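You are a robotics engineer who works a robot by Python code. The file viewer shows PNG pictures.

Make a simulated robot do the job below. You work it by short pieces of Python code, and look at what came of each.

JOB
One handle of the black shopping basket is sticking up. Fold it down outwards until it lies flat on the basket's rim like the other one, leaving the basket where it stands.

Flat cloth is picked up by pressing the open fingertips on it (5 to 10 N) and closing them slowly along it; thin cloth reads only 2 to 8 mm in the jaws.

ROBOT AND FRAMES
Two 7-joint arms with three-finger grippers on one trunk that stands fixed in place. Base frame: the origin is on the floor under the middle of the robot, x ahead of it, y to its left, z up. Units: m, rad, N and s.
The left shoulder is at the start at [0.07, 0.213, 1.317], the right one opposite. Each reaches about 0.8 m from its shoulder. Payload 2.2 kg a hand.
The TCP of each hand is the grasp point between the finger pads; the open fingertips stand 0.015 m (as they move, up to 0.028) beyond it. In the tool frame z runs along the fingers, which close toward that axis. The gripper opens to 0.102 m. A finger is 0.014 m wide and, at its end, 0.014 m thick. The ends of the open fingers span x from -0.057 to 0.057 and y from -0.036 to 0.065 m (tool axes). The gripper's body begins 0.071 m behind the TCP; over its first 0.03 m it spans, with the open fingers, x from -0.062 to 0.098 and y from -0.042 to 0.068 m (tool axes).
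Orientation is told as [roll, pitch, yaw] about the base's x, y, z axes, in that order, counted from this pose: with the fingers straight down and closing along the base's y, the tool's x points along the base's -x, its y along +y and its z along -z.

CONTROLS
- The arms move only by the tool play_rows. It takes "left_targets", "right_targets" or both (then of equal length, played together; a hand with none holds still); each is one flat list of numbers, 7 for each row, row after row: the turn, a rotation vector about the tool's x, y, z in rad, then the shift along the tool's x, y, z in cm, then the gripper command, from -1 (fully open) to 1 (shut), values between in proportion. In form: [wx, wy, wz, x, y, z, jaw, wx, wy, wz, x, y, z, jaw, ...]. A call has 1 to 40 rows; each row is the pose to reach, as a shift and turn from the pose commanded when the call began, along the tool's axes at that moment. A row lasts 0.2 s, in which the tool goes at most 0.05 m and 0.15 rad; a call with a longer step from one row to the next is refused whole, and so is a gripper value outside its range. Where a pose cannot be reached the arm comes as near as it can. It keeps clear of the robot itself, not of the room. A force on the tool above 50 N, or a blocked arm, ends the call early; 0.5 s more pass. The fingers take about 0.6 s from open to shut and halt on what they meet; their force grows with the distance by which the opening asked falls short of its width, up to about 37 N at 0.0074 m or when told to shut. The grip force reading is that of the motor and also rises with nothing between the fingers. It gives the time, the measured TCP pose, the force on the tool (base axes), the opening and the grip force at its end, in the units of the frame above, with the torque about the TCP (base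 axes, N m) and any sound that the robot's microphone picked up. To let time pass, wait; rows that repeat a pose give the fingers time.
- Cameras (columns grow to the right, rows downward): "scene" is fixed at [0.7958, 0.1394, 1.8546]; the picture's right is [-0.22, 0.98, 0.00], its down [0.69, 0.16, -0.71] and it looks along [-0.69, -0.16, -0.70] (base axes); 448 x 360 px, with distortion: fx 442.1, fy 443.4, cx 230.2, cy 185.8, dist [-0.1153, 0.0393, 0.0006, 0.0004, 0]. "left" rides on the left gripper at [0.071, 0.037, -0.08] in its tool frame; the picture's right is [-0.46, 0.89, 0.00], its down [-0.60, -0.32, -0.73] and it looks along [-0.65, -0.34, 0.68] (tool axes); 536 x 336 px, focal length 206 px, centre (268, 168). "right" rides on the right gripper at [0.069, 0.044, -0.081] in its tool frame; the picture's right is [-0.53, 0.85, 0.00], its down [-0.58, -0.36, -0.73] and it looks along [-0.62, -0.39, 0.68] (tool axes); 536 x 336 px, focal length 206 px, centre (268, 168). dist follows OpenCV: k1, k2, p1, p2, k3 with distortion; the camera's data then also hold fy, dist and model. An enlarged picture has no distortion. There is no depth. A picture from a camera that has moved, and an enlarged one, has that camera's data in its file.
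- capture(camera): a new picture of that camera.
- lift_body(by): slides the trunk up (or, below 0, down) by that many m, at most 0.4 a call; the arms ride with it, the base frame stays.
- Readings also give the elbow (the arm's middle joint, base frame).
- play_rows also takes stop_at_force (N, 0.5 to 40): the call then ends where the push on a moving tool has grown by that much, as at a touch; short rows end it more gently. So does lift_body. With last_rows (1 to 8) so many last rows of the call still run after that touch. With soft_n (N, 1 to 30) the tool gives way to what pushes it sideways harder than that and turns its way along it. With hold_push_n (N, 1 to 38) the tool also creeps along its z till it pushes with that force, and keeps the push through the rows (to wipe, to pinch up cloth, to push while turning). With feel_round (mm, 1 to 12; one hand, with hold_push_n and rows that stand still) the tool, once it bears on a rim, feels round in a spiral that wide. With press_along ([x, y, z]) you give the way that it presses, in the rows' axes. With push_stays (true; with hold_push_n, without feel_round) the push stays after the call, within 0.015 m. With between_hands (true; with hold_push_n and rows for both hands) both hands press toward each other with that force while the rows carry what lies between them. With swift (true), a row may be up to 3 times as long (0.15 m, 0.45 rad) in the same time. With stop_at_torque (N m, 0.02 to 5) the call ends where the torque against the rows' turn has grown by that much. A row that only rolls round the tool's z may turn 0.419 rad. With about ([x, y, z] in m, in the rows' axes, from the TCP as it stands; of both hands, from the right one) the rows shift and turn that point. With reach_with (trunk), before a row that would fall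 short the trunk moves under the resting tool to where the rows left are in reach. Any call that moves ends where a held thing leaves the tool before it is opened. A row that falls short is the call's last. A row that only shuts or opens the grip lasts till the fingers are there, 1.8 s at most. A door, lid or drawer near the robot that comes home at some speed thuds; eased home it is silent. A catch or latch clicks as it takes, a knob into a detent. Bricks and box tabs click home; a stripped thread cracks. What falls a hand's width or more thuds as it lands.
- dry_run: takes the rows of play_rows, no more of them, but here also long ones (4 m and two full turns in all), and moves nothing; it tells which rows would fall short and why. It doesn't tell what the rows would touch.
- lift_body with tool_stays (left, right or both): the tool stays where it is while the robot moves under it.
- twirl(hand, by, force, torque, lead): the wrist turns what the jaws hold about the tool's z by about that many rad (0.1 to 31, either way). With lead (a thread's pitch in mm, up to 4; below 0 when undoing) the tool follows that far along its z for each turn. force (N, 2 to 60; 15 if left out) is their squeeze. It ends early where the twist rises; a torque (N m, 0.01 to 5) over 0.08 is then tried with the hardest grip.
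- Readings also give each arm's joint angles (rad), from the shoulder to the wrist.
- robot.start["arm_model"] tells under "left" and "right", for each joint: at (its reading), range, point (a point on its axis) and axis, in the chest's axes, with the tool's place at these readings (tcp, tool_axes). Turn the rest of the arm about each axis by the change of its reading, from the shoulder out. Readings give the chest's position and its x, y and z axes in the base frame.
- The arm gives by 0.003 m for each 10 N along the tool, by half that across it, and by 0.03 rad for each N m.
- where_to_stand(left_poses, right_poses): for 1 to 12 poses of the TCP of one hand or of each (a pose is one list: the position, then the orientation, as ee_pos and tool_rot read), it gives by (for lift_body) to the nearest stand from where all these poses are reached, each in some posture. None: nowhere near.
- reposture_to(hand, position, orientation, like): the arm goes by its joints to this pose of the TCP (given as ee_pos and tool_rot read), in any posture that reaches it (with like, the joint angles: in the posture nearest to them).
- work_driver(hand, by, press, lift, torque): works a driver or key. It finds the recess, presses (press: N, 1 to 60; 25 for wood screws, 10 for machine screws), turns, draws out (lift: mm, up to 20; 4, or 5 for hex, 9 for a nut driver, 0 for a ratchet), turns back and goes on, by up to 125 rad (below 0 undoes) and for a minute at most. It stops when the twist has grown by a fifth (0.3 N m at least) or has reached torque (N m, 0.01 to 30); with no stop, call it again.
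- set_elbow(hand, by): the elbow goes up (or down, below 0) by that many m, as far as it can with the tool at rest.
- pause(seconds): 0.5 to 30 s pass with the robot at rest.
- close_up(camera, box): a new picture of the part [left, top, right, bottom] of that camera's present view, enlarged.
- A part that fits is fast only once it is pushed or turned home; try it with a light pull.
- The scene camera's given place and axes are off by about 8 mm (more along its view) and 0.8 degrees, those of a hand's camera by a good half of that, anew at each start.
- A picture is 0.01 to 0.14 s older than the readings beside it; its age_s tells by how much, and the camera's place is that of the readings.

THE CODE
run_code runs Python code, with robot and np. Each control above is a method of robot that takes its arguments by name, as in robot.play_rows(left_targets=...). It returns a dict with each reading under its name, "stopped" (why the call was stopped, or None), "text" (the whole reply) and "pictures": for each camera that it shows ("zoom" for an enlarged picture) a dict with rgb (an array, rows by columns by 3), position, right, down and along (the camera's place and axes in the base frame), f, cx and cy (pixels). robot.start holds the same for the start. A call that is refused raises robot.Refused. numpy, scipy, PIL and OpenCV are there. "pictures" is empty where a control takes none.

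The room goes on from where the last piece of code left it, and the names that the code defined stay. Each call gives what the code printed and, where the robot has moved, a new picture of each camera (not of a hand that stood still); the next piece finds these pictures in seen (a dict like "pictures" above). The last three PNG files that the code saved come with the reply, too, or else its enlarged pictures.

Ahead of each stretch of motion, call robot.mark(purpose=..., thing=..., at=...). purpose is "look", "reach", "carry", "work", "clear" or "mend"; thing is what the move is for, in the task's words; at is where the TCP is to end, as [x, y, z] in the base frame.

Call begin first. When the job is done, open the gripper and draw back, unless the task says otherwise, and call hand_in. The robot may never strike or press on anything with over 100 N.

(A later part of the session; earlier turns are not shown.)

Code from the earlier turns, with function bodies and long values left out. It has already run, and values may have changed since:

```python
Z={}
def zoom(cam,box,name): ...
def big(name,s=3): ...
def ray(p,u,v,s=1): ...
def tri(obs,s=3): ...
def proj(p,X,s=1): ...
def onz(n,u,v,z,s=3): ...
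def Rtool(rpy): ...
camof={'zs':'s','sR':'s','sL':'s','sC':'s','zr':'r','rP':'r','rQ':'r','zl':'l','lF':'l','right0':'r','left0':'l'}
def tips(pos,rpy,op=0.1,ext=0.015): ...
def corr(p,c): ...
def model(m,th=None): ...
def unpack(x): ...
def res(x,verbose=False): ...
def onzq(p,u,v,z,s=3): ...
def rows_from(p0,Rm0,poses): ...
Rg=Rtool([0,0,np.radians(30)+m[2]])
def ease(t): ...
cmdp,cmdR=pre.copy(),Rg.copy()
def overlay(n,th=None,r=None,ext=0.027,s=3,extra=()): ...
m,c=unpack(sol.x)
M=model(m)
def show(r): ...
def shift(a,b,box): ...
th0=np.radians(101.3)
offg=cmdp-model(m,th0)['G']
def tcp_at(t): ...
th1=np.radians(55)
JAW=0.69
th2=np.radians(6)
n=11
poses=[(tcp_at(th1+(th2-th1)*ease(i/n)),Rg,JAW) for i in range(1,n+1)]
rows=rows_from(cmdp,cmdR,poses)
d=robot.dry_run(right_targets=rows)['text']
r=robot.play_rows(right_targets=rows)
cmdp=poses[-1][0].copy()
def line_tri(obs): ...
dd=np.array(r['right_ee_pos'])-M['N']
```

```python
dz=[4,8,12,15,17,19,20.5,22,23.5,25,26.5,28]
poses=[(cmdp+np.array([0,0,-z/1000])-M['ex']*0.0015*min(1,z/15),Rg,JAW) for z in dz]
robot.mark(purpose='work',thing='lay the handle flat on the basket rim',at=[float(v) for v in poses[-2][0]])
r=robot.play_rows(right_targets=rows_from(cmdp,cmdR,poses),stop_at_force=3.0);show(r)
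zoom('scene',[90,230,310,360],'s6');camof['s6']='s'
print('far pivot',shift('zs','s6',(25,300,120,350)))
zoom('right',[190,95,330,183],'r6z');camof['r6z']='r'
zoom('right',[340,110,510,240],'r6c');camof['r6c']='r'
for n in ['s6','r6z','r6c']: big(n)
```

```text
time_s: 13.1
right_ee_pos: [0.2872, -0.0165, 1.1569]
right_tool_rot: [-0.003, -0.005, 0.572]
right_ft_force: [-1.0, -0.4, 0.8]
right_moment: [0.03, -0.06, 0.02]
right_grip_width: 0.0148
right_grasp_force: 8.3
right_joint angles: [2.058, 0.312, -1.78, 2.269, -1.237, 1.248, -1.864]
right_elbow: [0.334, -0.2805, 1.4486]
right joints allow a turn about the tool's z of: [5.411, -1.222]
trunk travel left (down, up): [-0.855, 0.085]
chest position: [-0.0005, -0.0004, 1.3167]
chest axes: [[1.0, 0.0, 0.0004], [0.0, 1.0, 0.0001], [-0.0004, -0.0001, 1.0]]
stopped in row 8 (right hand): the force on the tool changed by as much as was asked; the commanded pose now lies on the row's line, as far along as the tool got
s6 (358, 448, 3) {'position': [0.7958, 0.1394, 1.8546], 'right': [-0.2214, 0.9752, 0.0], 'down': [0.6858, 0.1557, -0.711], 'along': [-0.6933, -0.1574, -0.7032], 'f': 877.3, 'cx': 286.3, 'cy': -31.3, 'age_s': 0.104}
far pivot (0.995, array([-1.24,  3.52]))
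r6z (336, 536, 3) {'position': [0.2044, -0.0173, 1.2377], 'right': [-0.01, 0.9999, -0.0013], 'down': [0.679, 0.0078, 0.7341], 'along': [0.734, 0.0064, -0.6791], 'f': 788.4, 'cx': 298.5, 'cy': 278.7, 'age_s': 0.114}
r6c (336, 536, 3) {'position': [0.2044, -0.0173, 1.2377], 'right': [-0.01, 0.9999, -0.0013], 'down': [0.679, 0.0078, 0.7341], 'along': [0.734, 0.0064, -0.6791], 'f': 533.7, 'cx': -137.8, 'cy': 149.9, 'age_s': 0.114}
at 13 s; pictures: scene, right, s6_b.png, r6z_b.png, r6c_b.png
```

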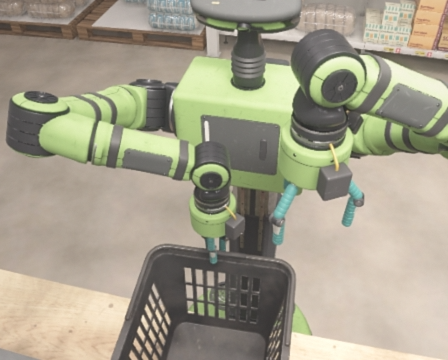

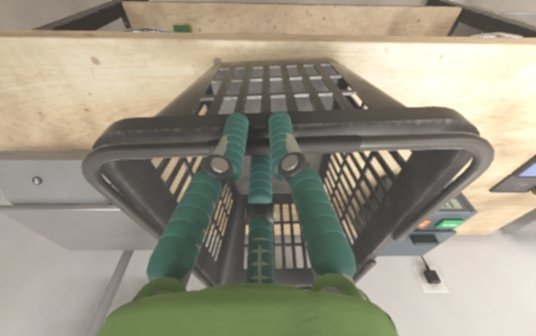

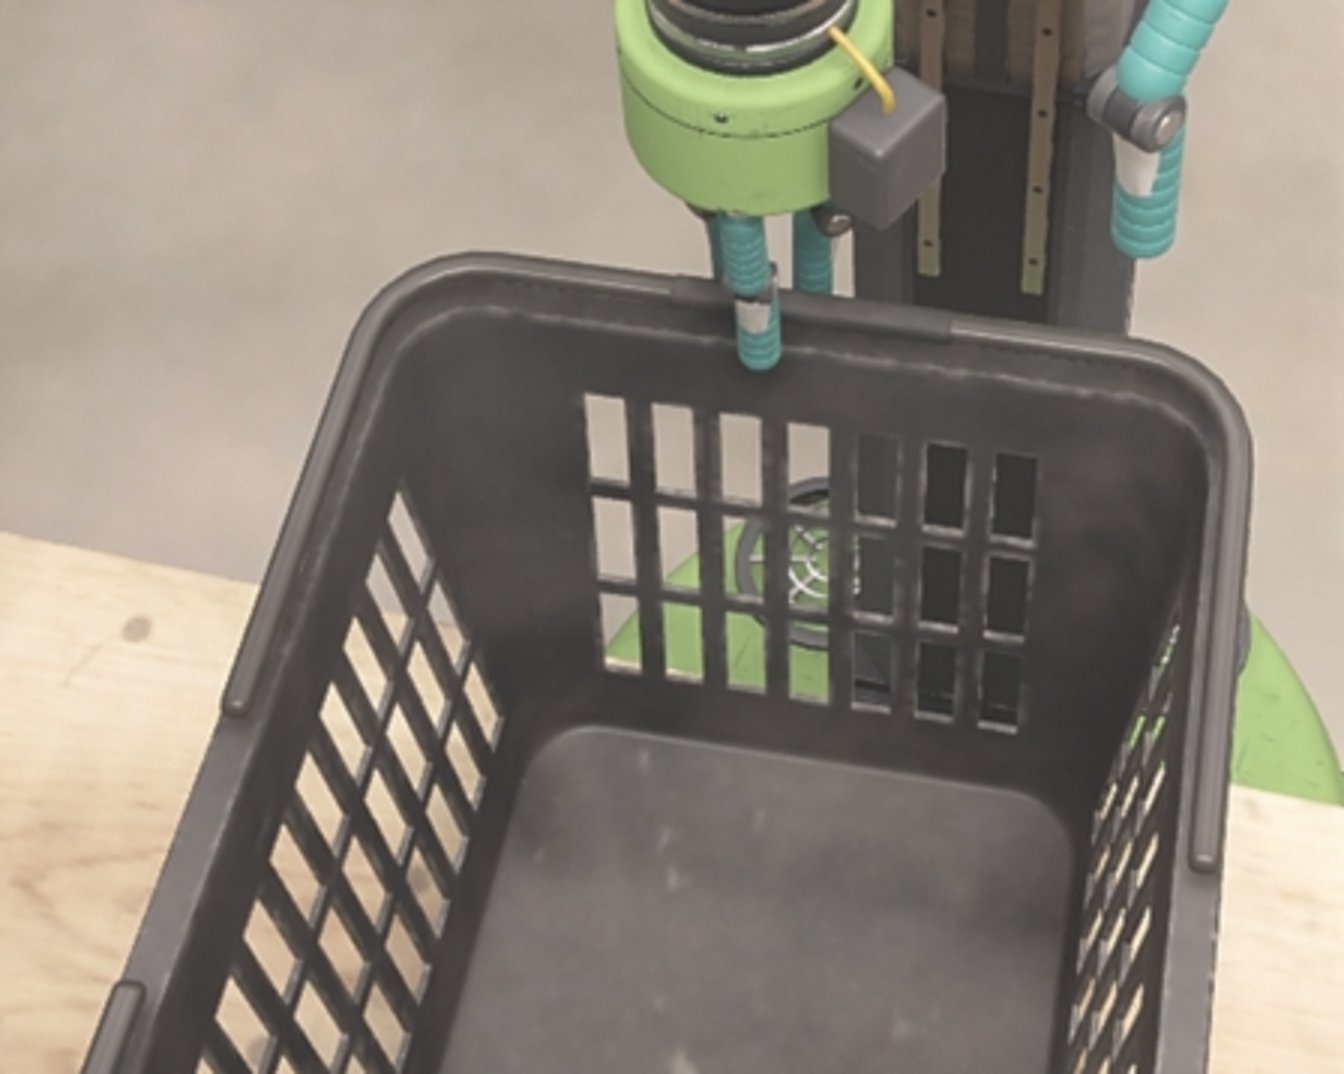

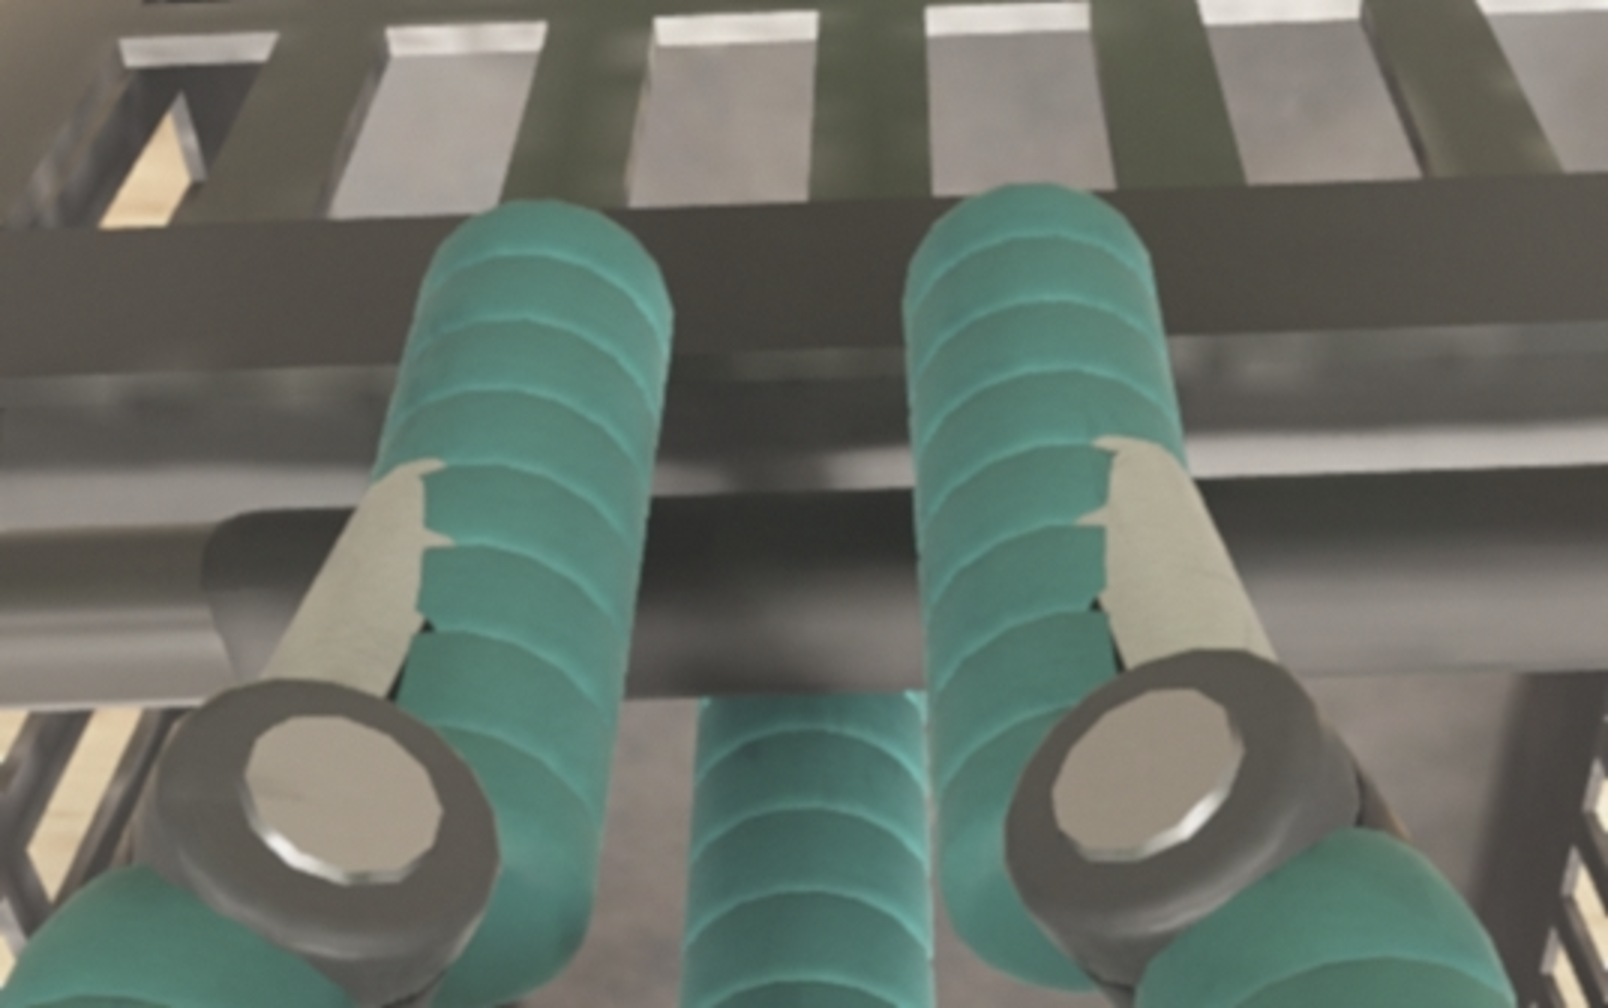

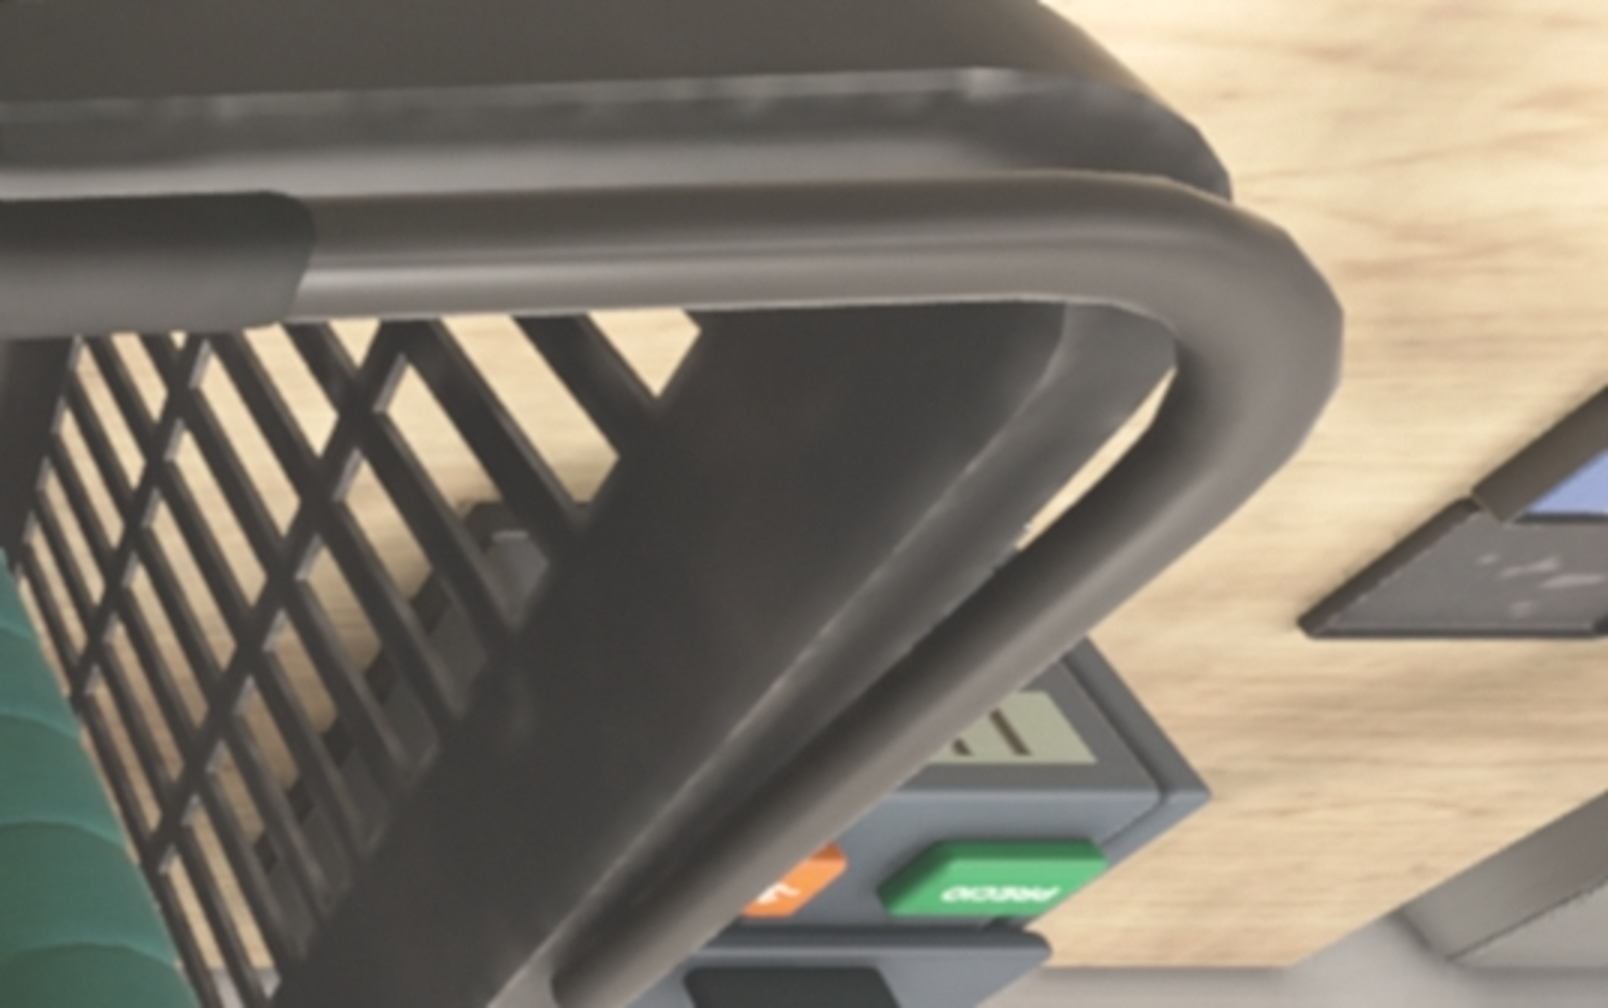

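```python
cmdp=np.array(r['right_ee_pos'])
JAW=0.42
poses=[(cmdp,Rg,JAW)]+[(cmdp+[0,0,z/1000],Rg,JAW) for z in (3,12,21,25)]
robot.mark(purpose='clear',thing='the folded basket handle',at=[float(v) for v in poses[-1][0]])
r=robot.play_rows(right_targets=rows_from(cmdp,cmdR,poses));cmdp=poses[-1][0].copy();show(r)
zoom('scene',[90,230,310,360],'s7');camof['s7']='s'
print('far pivot',shift('zs','s7',(25,300,120,350)))
zoom('right',[190,70,330,158],'r7z');camof['r7z']='r'
zoom('right',[310,80,500,290],'r7c');camof['r7c']='r'
for n in ['s7','r7z','r7c']: big(n)
```

```text
time_s: 14.8
right_ee_pos: [0.2887, -0.0156, 1.1804]
right_tool_rot: [-0.003, -0.005, 0.572]
right_ft_force: [-0.6, 1.9, 0.2]
right_moment: [-0.03, 0.01, -0.01]
right_grip_width: 0.0271
right_grasp_force: 0.0
right_joint angles: [2.091, 0.333, -1.724, 2.25, -1.166, 1.297, -1.895]
right_elbow: [0.3278, -0.2844, 1.4595]
right joints allow a turn about the tool's z of: [5.934, -1.222]
trunk travel left (down, up): [-0.855, 0.085]
chest position: [0.0001, -0.0003, 1.3168]
chest axes: [[1.0, 0.0, -0.0001], [0.0, 1.0, 0.0], [0.0001, 0.0, 1.0]]
s7 (358, 448, 3) {'position': [0.7958, 0.1394, 1.8546], 'right': [-0.2214, 0.9752, 0.0], 'down': [0.6858, 0.1557, -0.711], 'along': [-0.6933, -0.1574, -0.7032], 'f': 877.3, 'cx': 286.3, 'cy': -31.3, 'age_s': 0.112}
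far pivot (0.996, array([-0.88,  3.19]))
r7z (336, 536, 3) {'position': [0.2046, -0.018, 1.2615], 'right': [-0.0099, 0.9999, -0.0003], 'down': [0.6791, 0.007, 0.7339], 'along': [0.734, 0.0071, -0.6792], 'f': 788.4, 'cx': 298.5, 'cy': 374.2, 'age_s': 0.089}
r7c (336, 536, 3) {'position': [0.2046, -0.018, 1.2615], 'right': [-0.0099, 0.9999, -0.0003], 'down': [0.6791, 0.007, 0.7339], 'along': [0.734, 0.0071, -0.6792], 'f': 330.4, 'cx': 107.2, 'cy': 140.8, 'age_s': 0.089}
at 15 s; pictures: scene, right, s7_b.png, r7z_b.png, r7c_b.png
```

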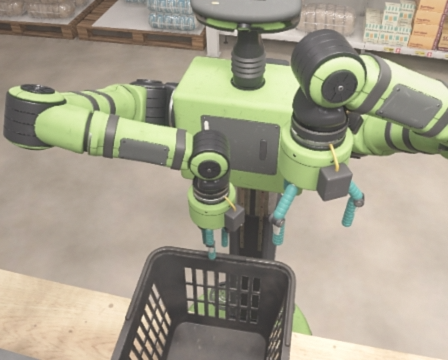

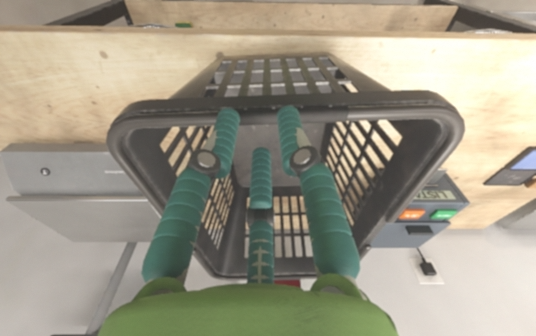

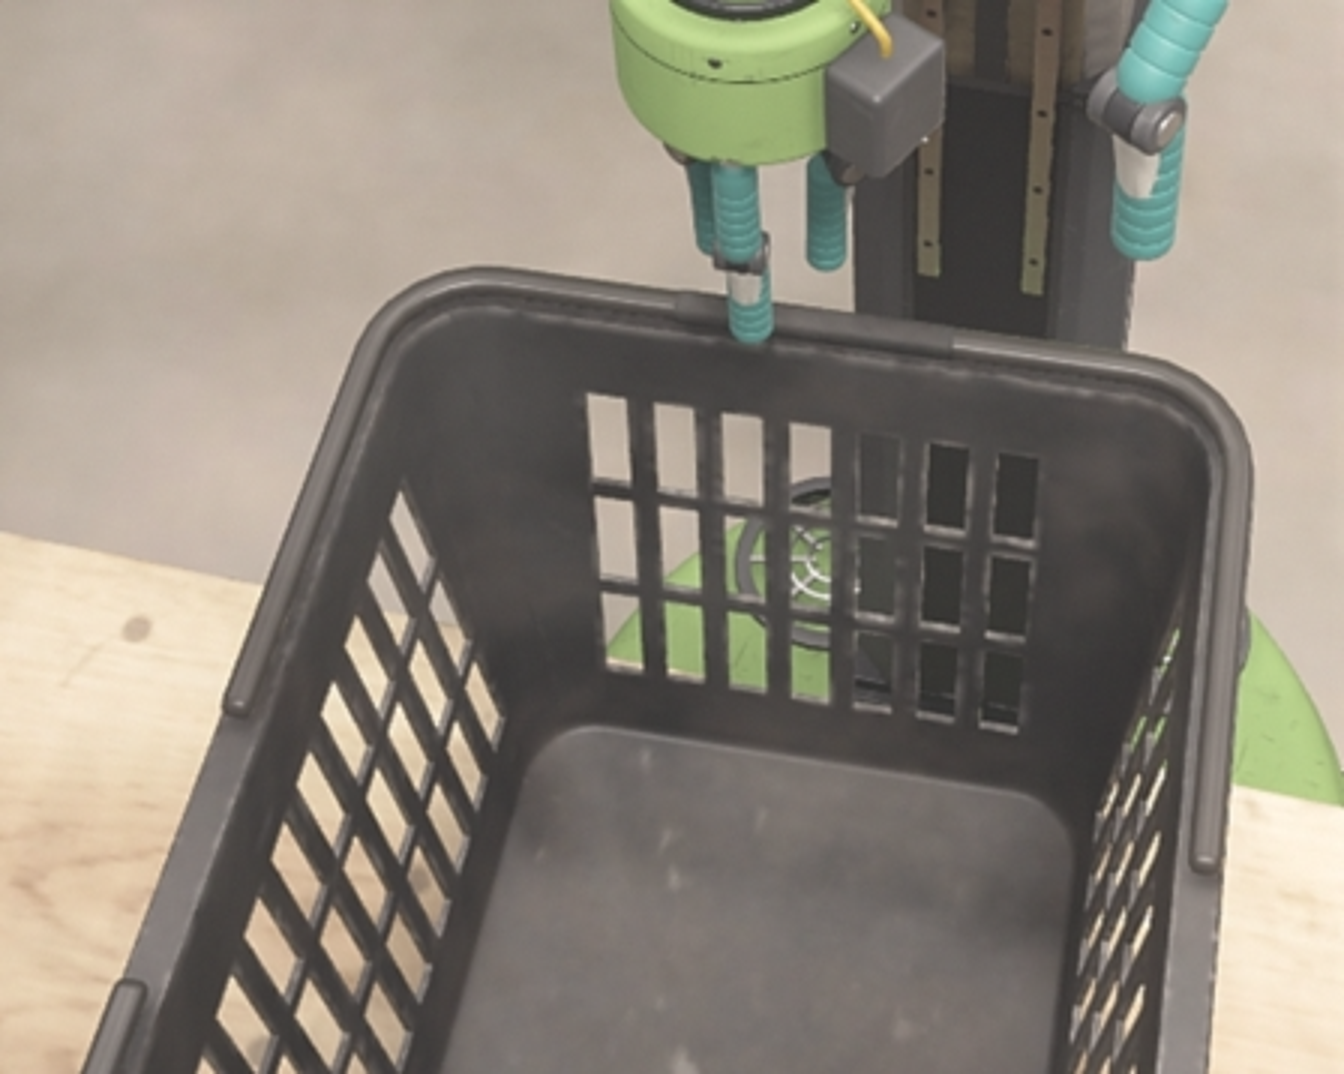

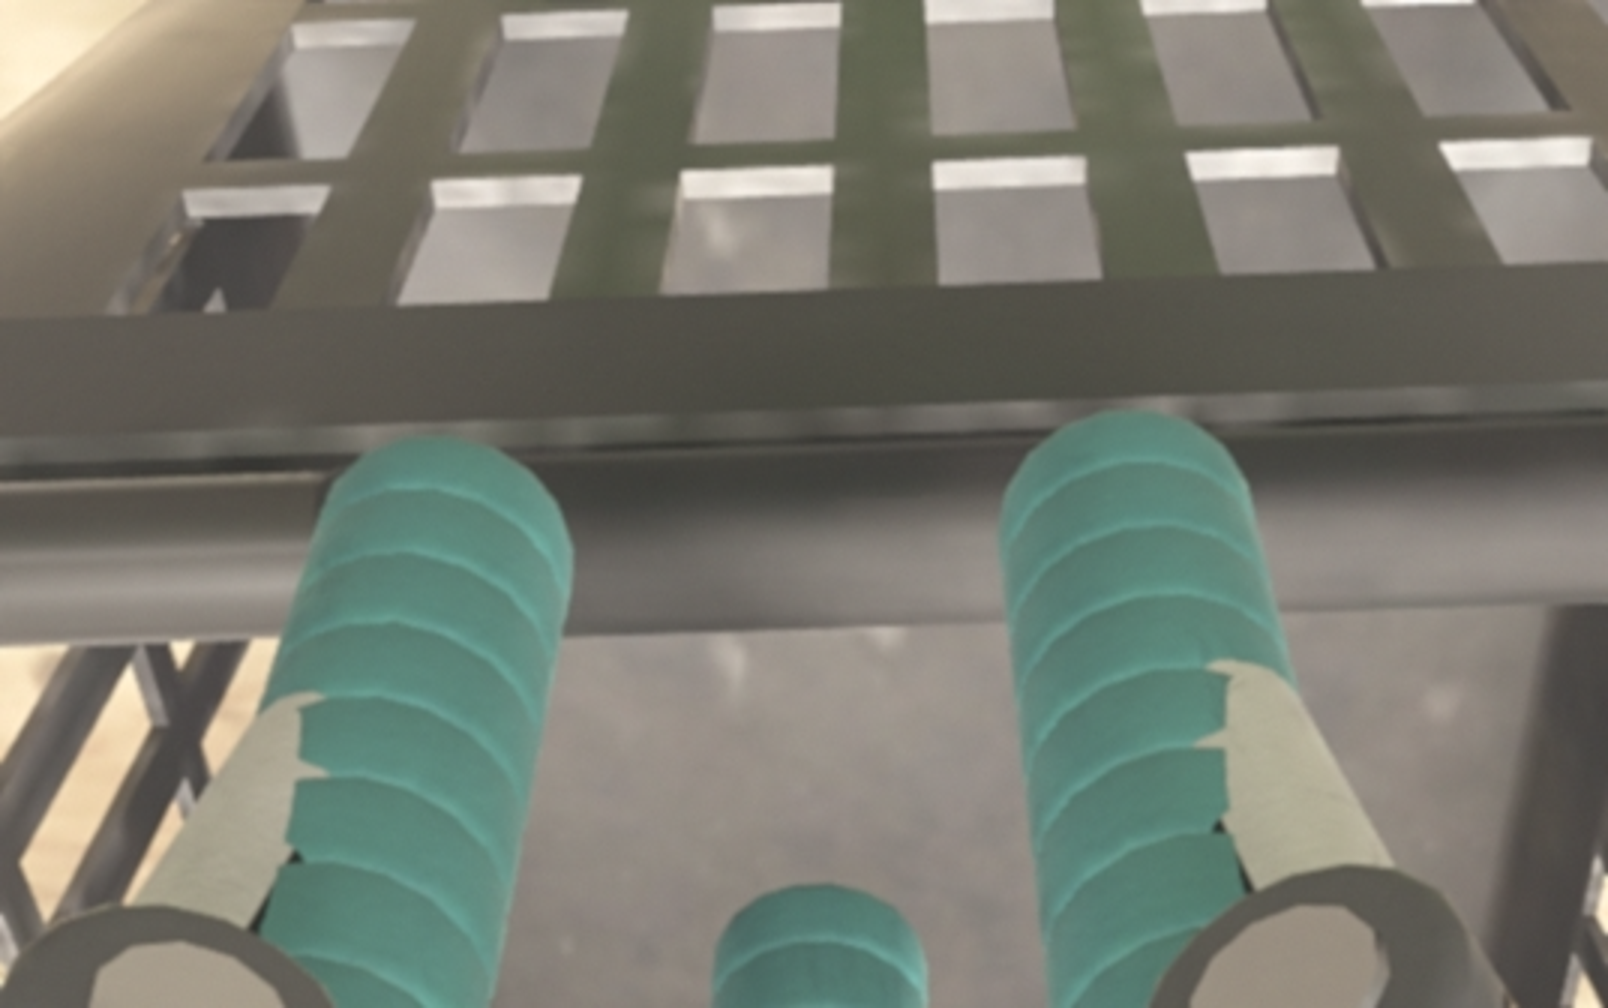

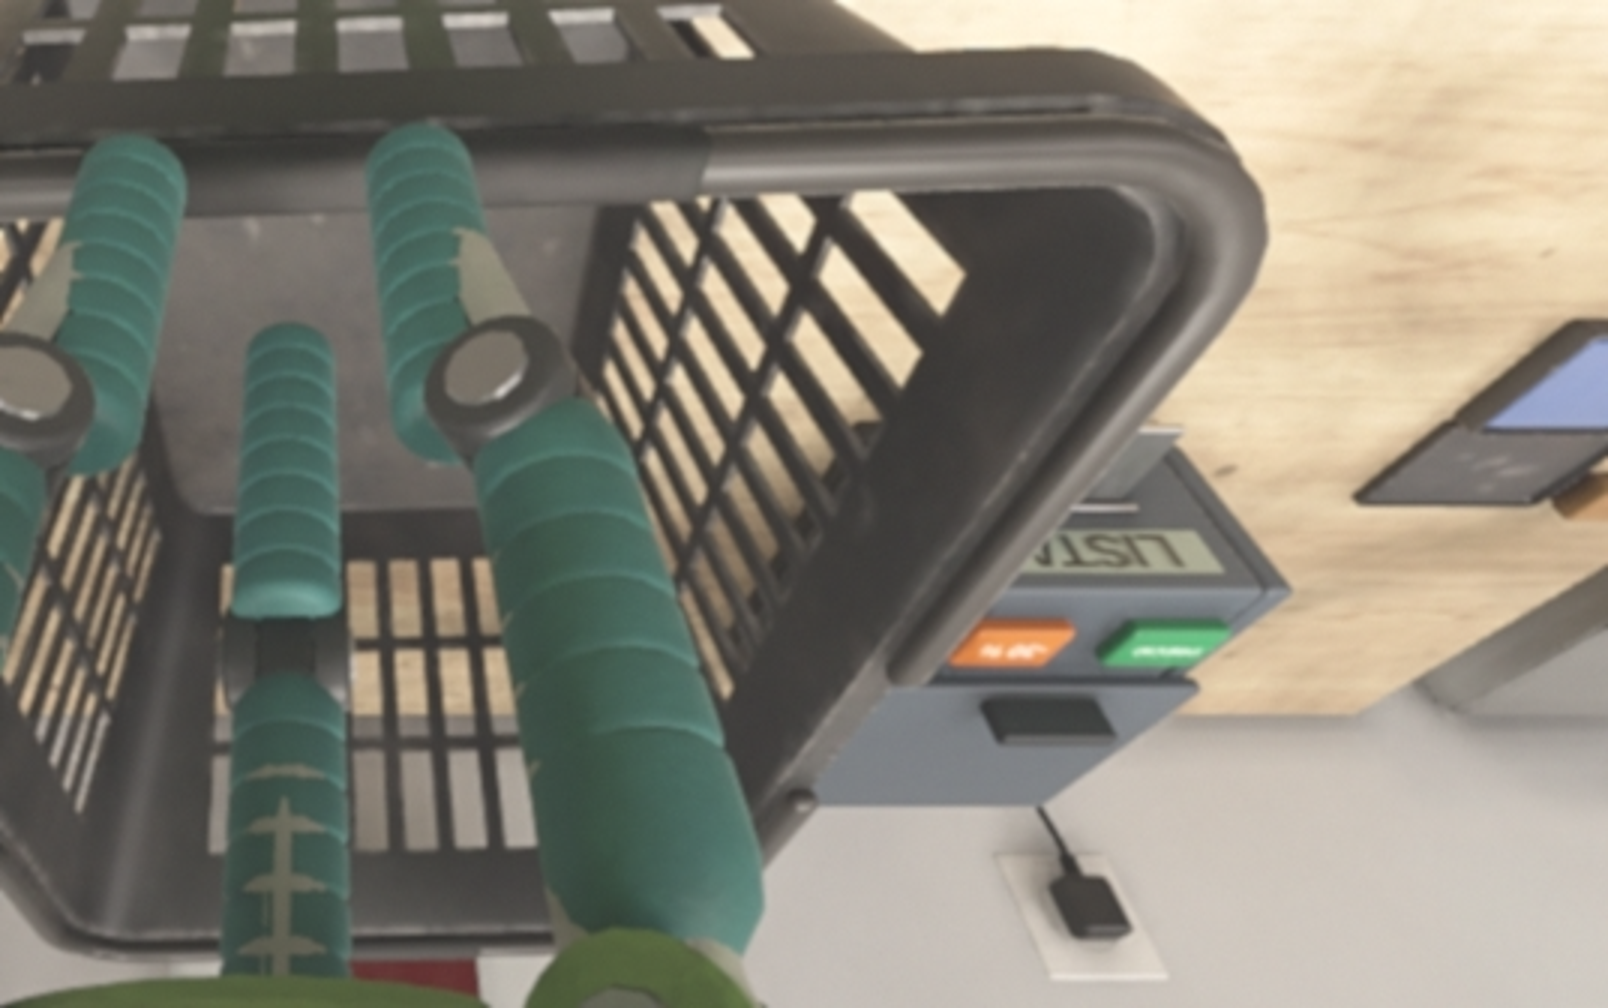

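```python
b=line_tri({'r7z':(800,537),'s7':(900,337)});print('bar',b,'centre above rim top',b[1]+0.0115)
assert b[1]+0.0115<0.008
end=np.array([0.295,-0.07,1.30]);n=7
poses=[(cmdp+(end-cmdp)*ease(i/n),Rg,JAW+(-1-JAW)*ease(i/n)) for i in range(1,n+1)]
rows=rows_from(cmdp,cmdR,poses)
d=robot.dry_run(right_targets=rows)['text'];print(d);assert 'every row is in reach' in d
robot.mark(purpose='clear',thing='the black shopping basket',at=[float(v) for v in end])
r=robot.play_rows(right_targets=rows);cmdp=end;show(r)
zoom('scene',[90,230,310,360],'s8');big('s8',2)
print('far pivot',shift('zs','s8',(25,300,120,350)),'left wall',shift('zs','s8',(350,300,400,350)),'handle',shift('s7','s8',(110,80,200,130)))
Z['l8']=robot.capture(camera='left')['pictures']['left'];big('l8',2)
```

```text
bar [-0.1662 -0.0059] centre above rim top 0.0056
every row is in reach
time_s: 16.7
right_ee_pos: [0.2958, -0.07, 1.2995]
right_tool_rot: [-0.003, -0.003, 0.572]
right_ft_force: [-0.2, -0.5, -0.1]
right_moment: [0.01, 0.02, -0.03]
right_grip_width: 0.0995
right_grasp_force: 0.0
right_joint angles: [2.258, 0.553, -1.541, 2.133, -0.871, 1.588, -2.122]
right_elbow: [0.2795, -0.3465, 1.4887]
right joints allow a turn about the tool's z of: [5.585, -1.047]
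trunk travel left (down, up): [-0.855, 0.085]
chest position: [0.0, -0.0003, 1.3166]
chest axes: [[1.0, 0.0, 0.0], [0.0, 1.0, 0.0], [0.0, 0.0, 1.0]]
s8 (358, 448, 3) {'position': [0.7958, 0.1394, 1.8546], 'right': [-0.2214, 0.9752, 0.0], 'down': [0.6858, 0.1557, -0.711], 'along': [-0.6933, -0.1574, -0.7032], 'f': 877.3, 'cx': 286.3, 'cy': -31.3, 'age_s': 0.101}
far pivot (0.996, array([-0.88,  3.19])) left wall (0.985, array([0.02, 3.46])) handle (0.998, array([ 0.13, -0.02]))
at 17 s; pictures: scene, right, s8.png, s8_b.png, l8_b.png
```

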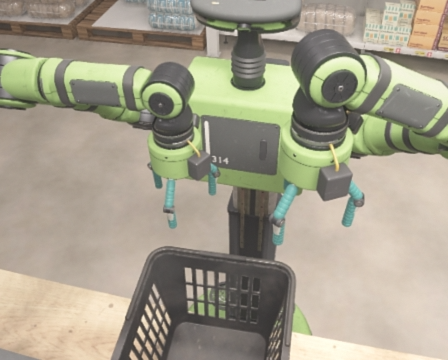

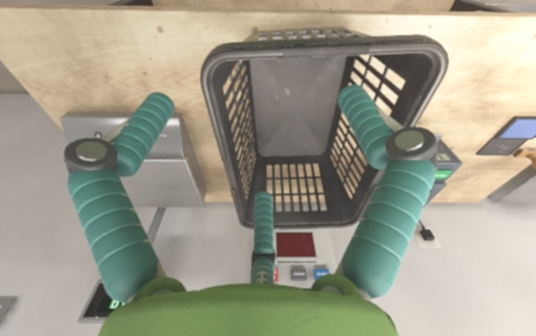

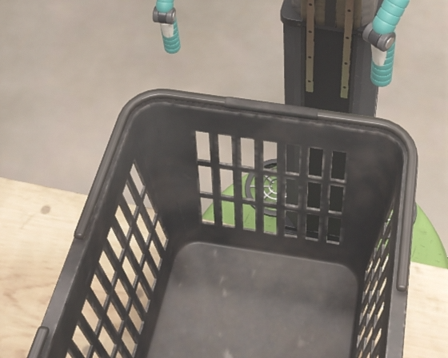

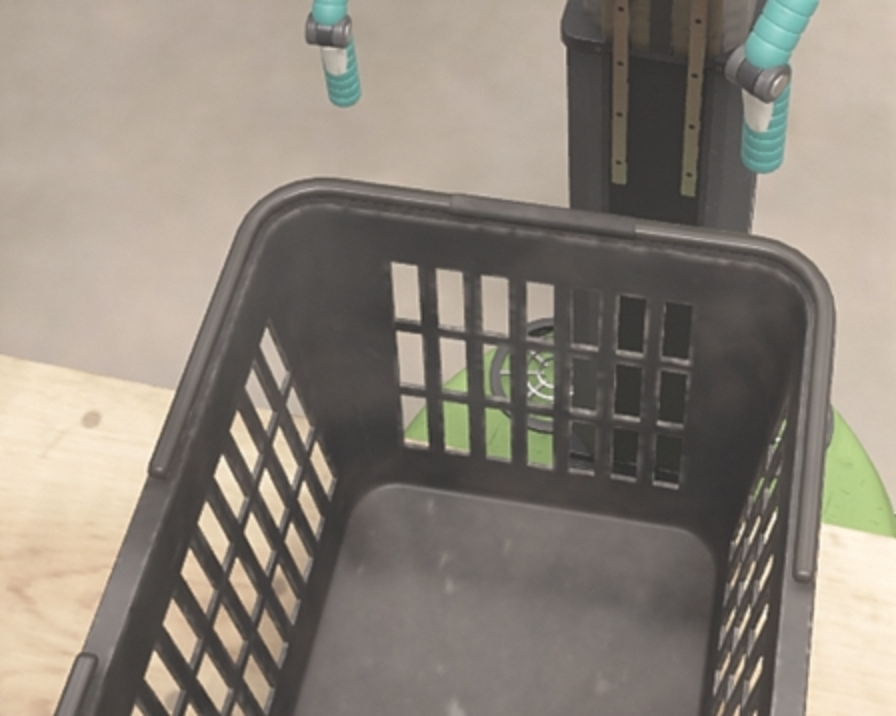

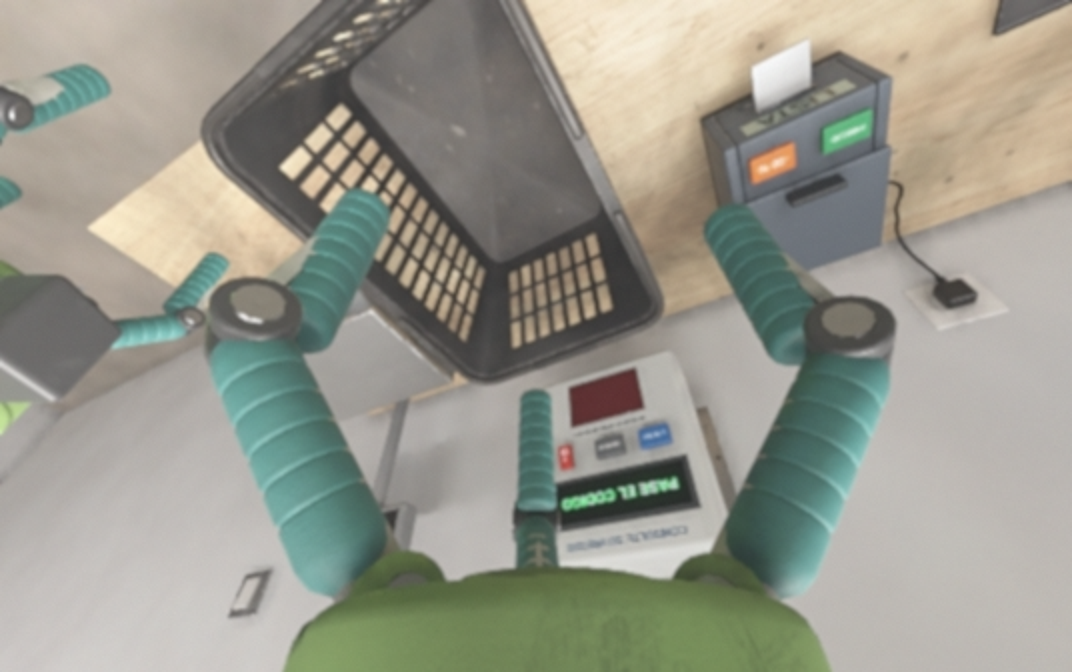

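Request:
hand_in()

```text
Handed in.
```

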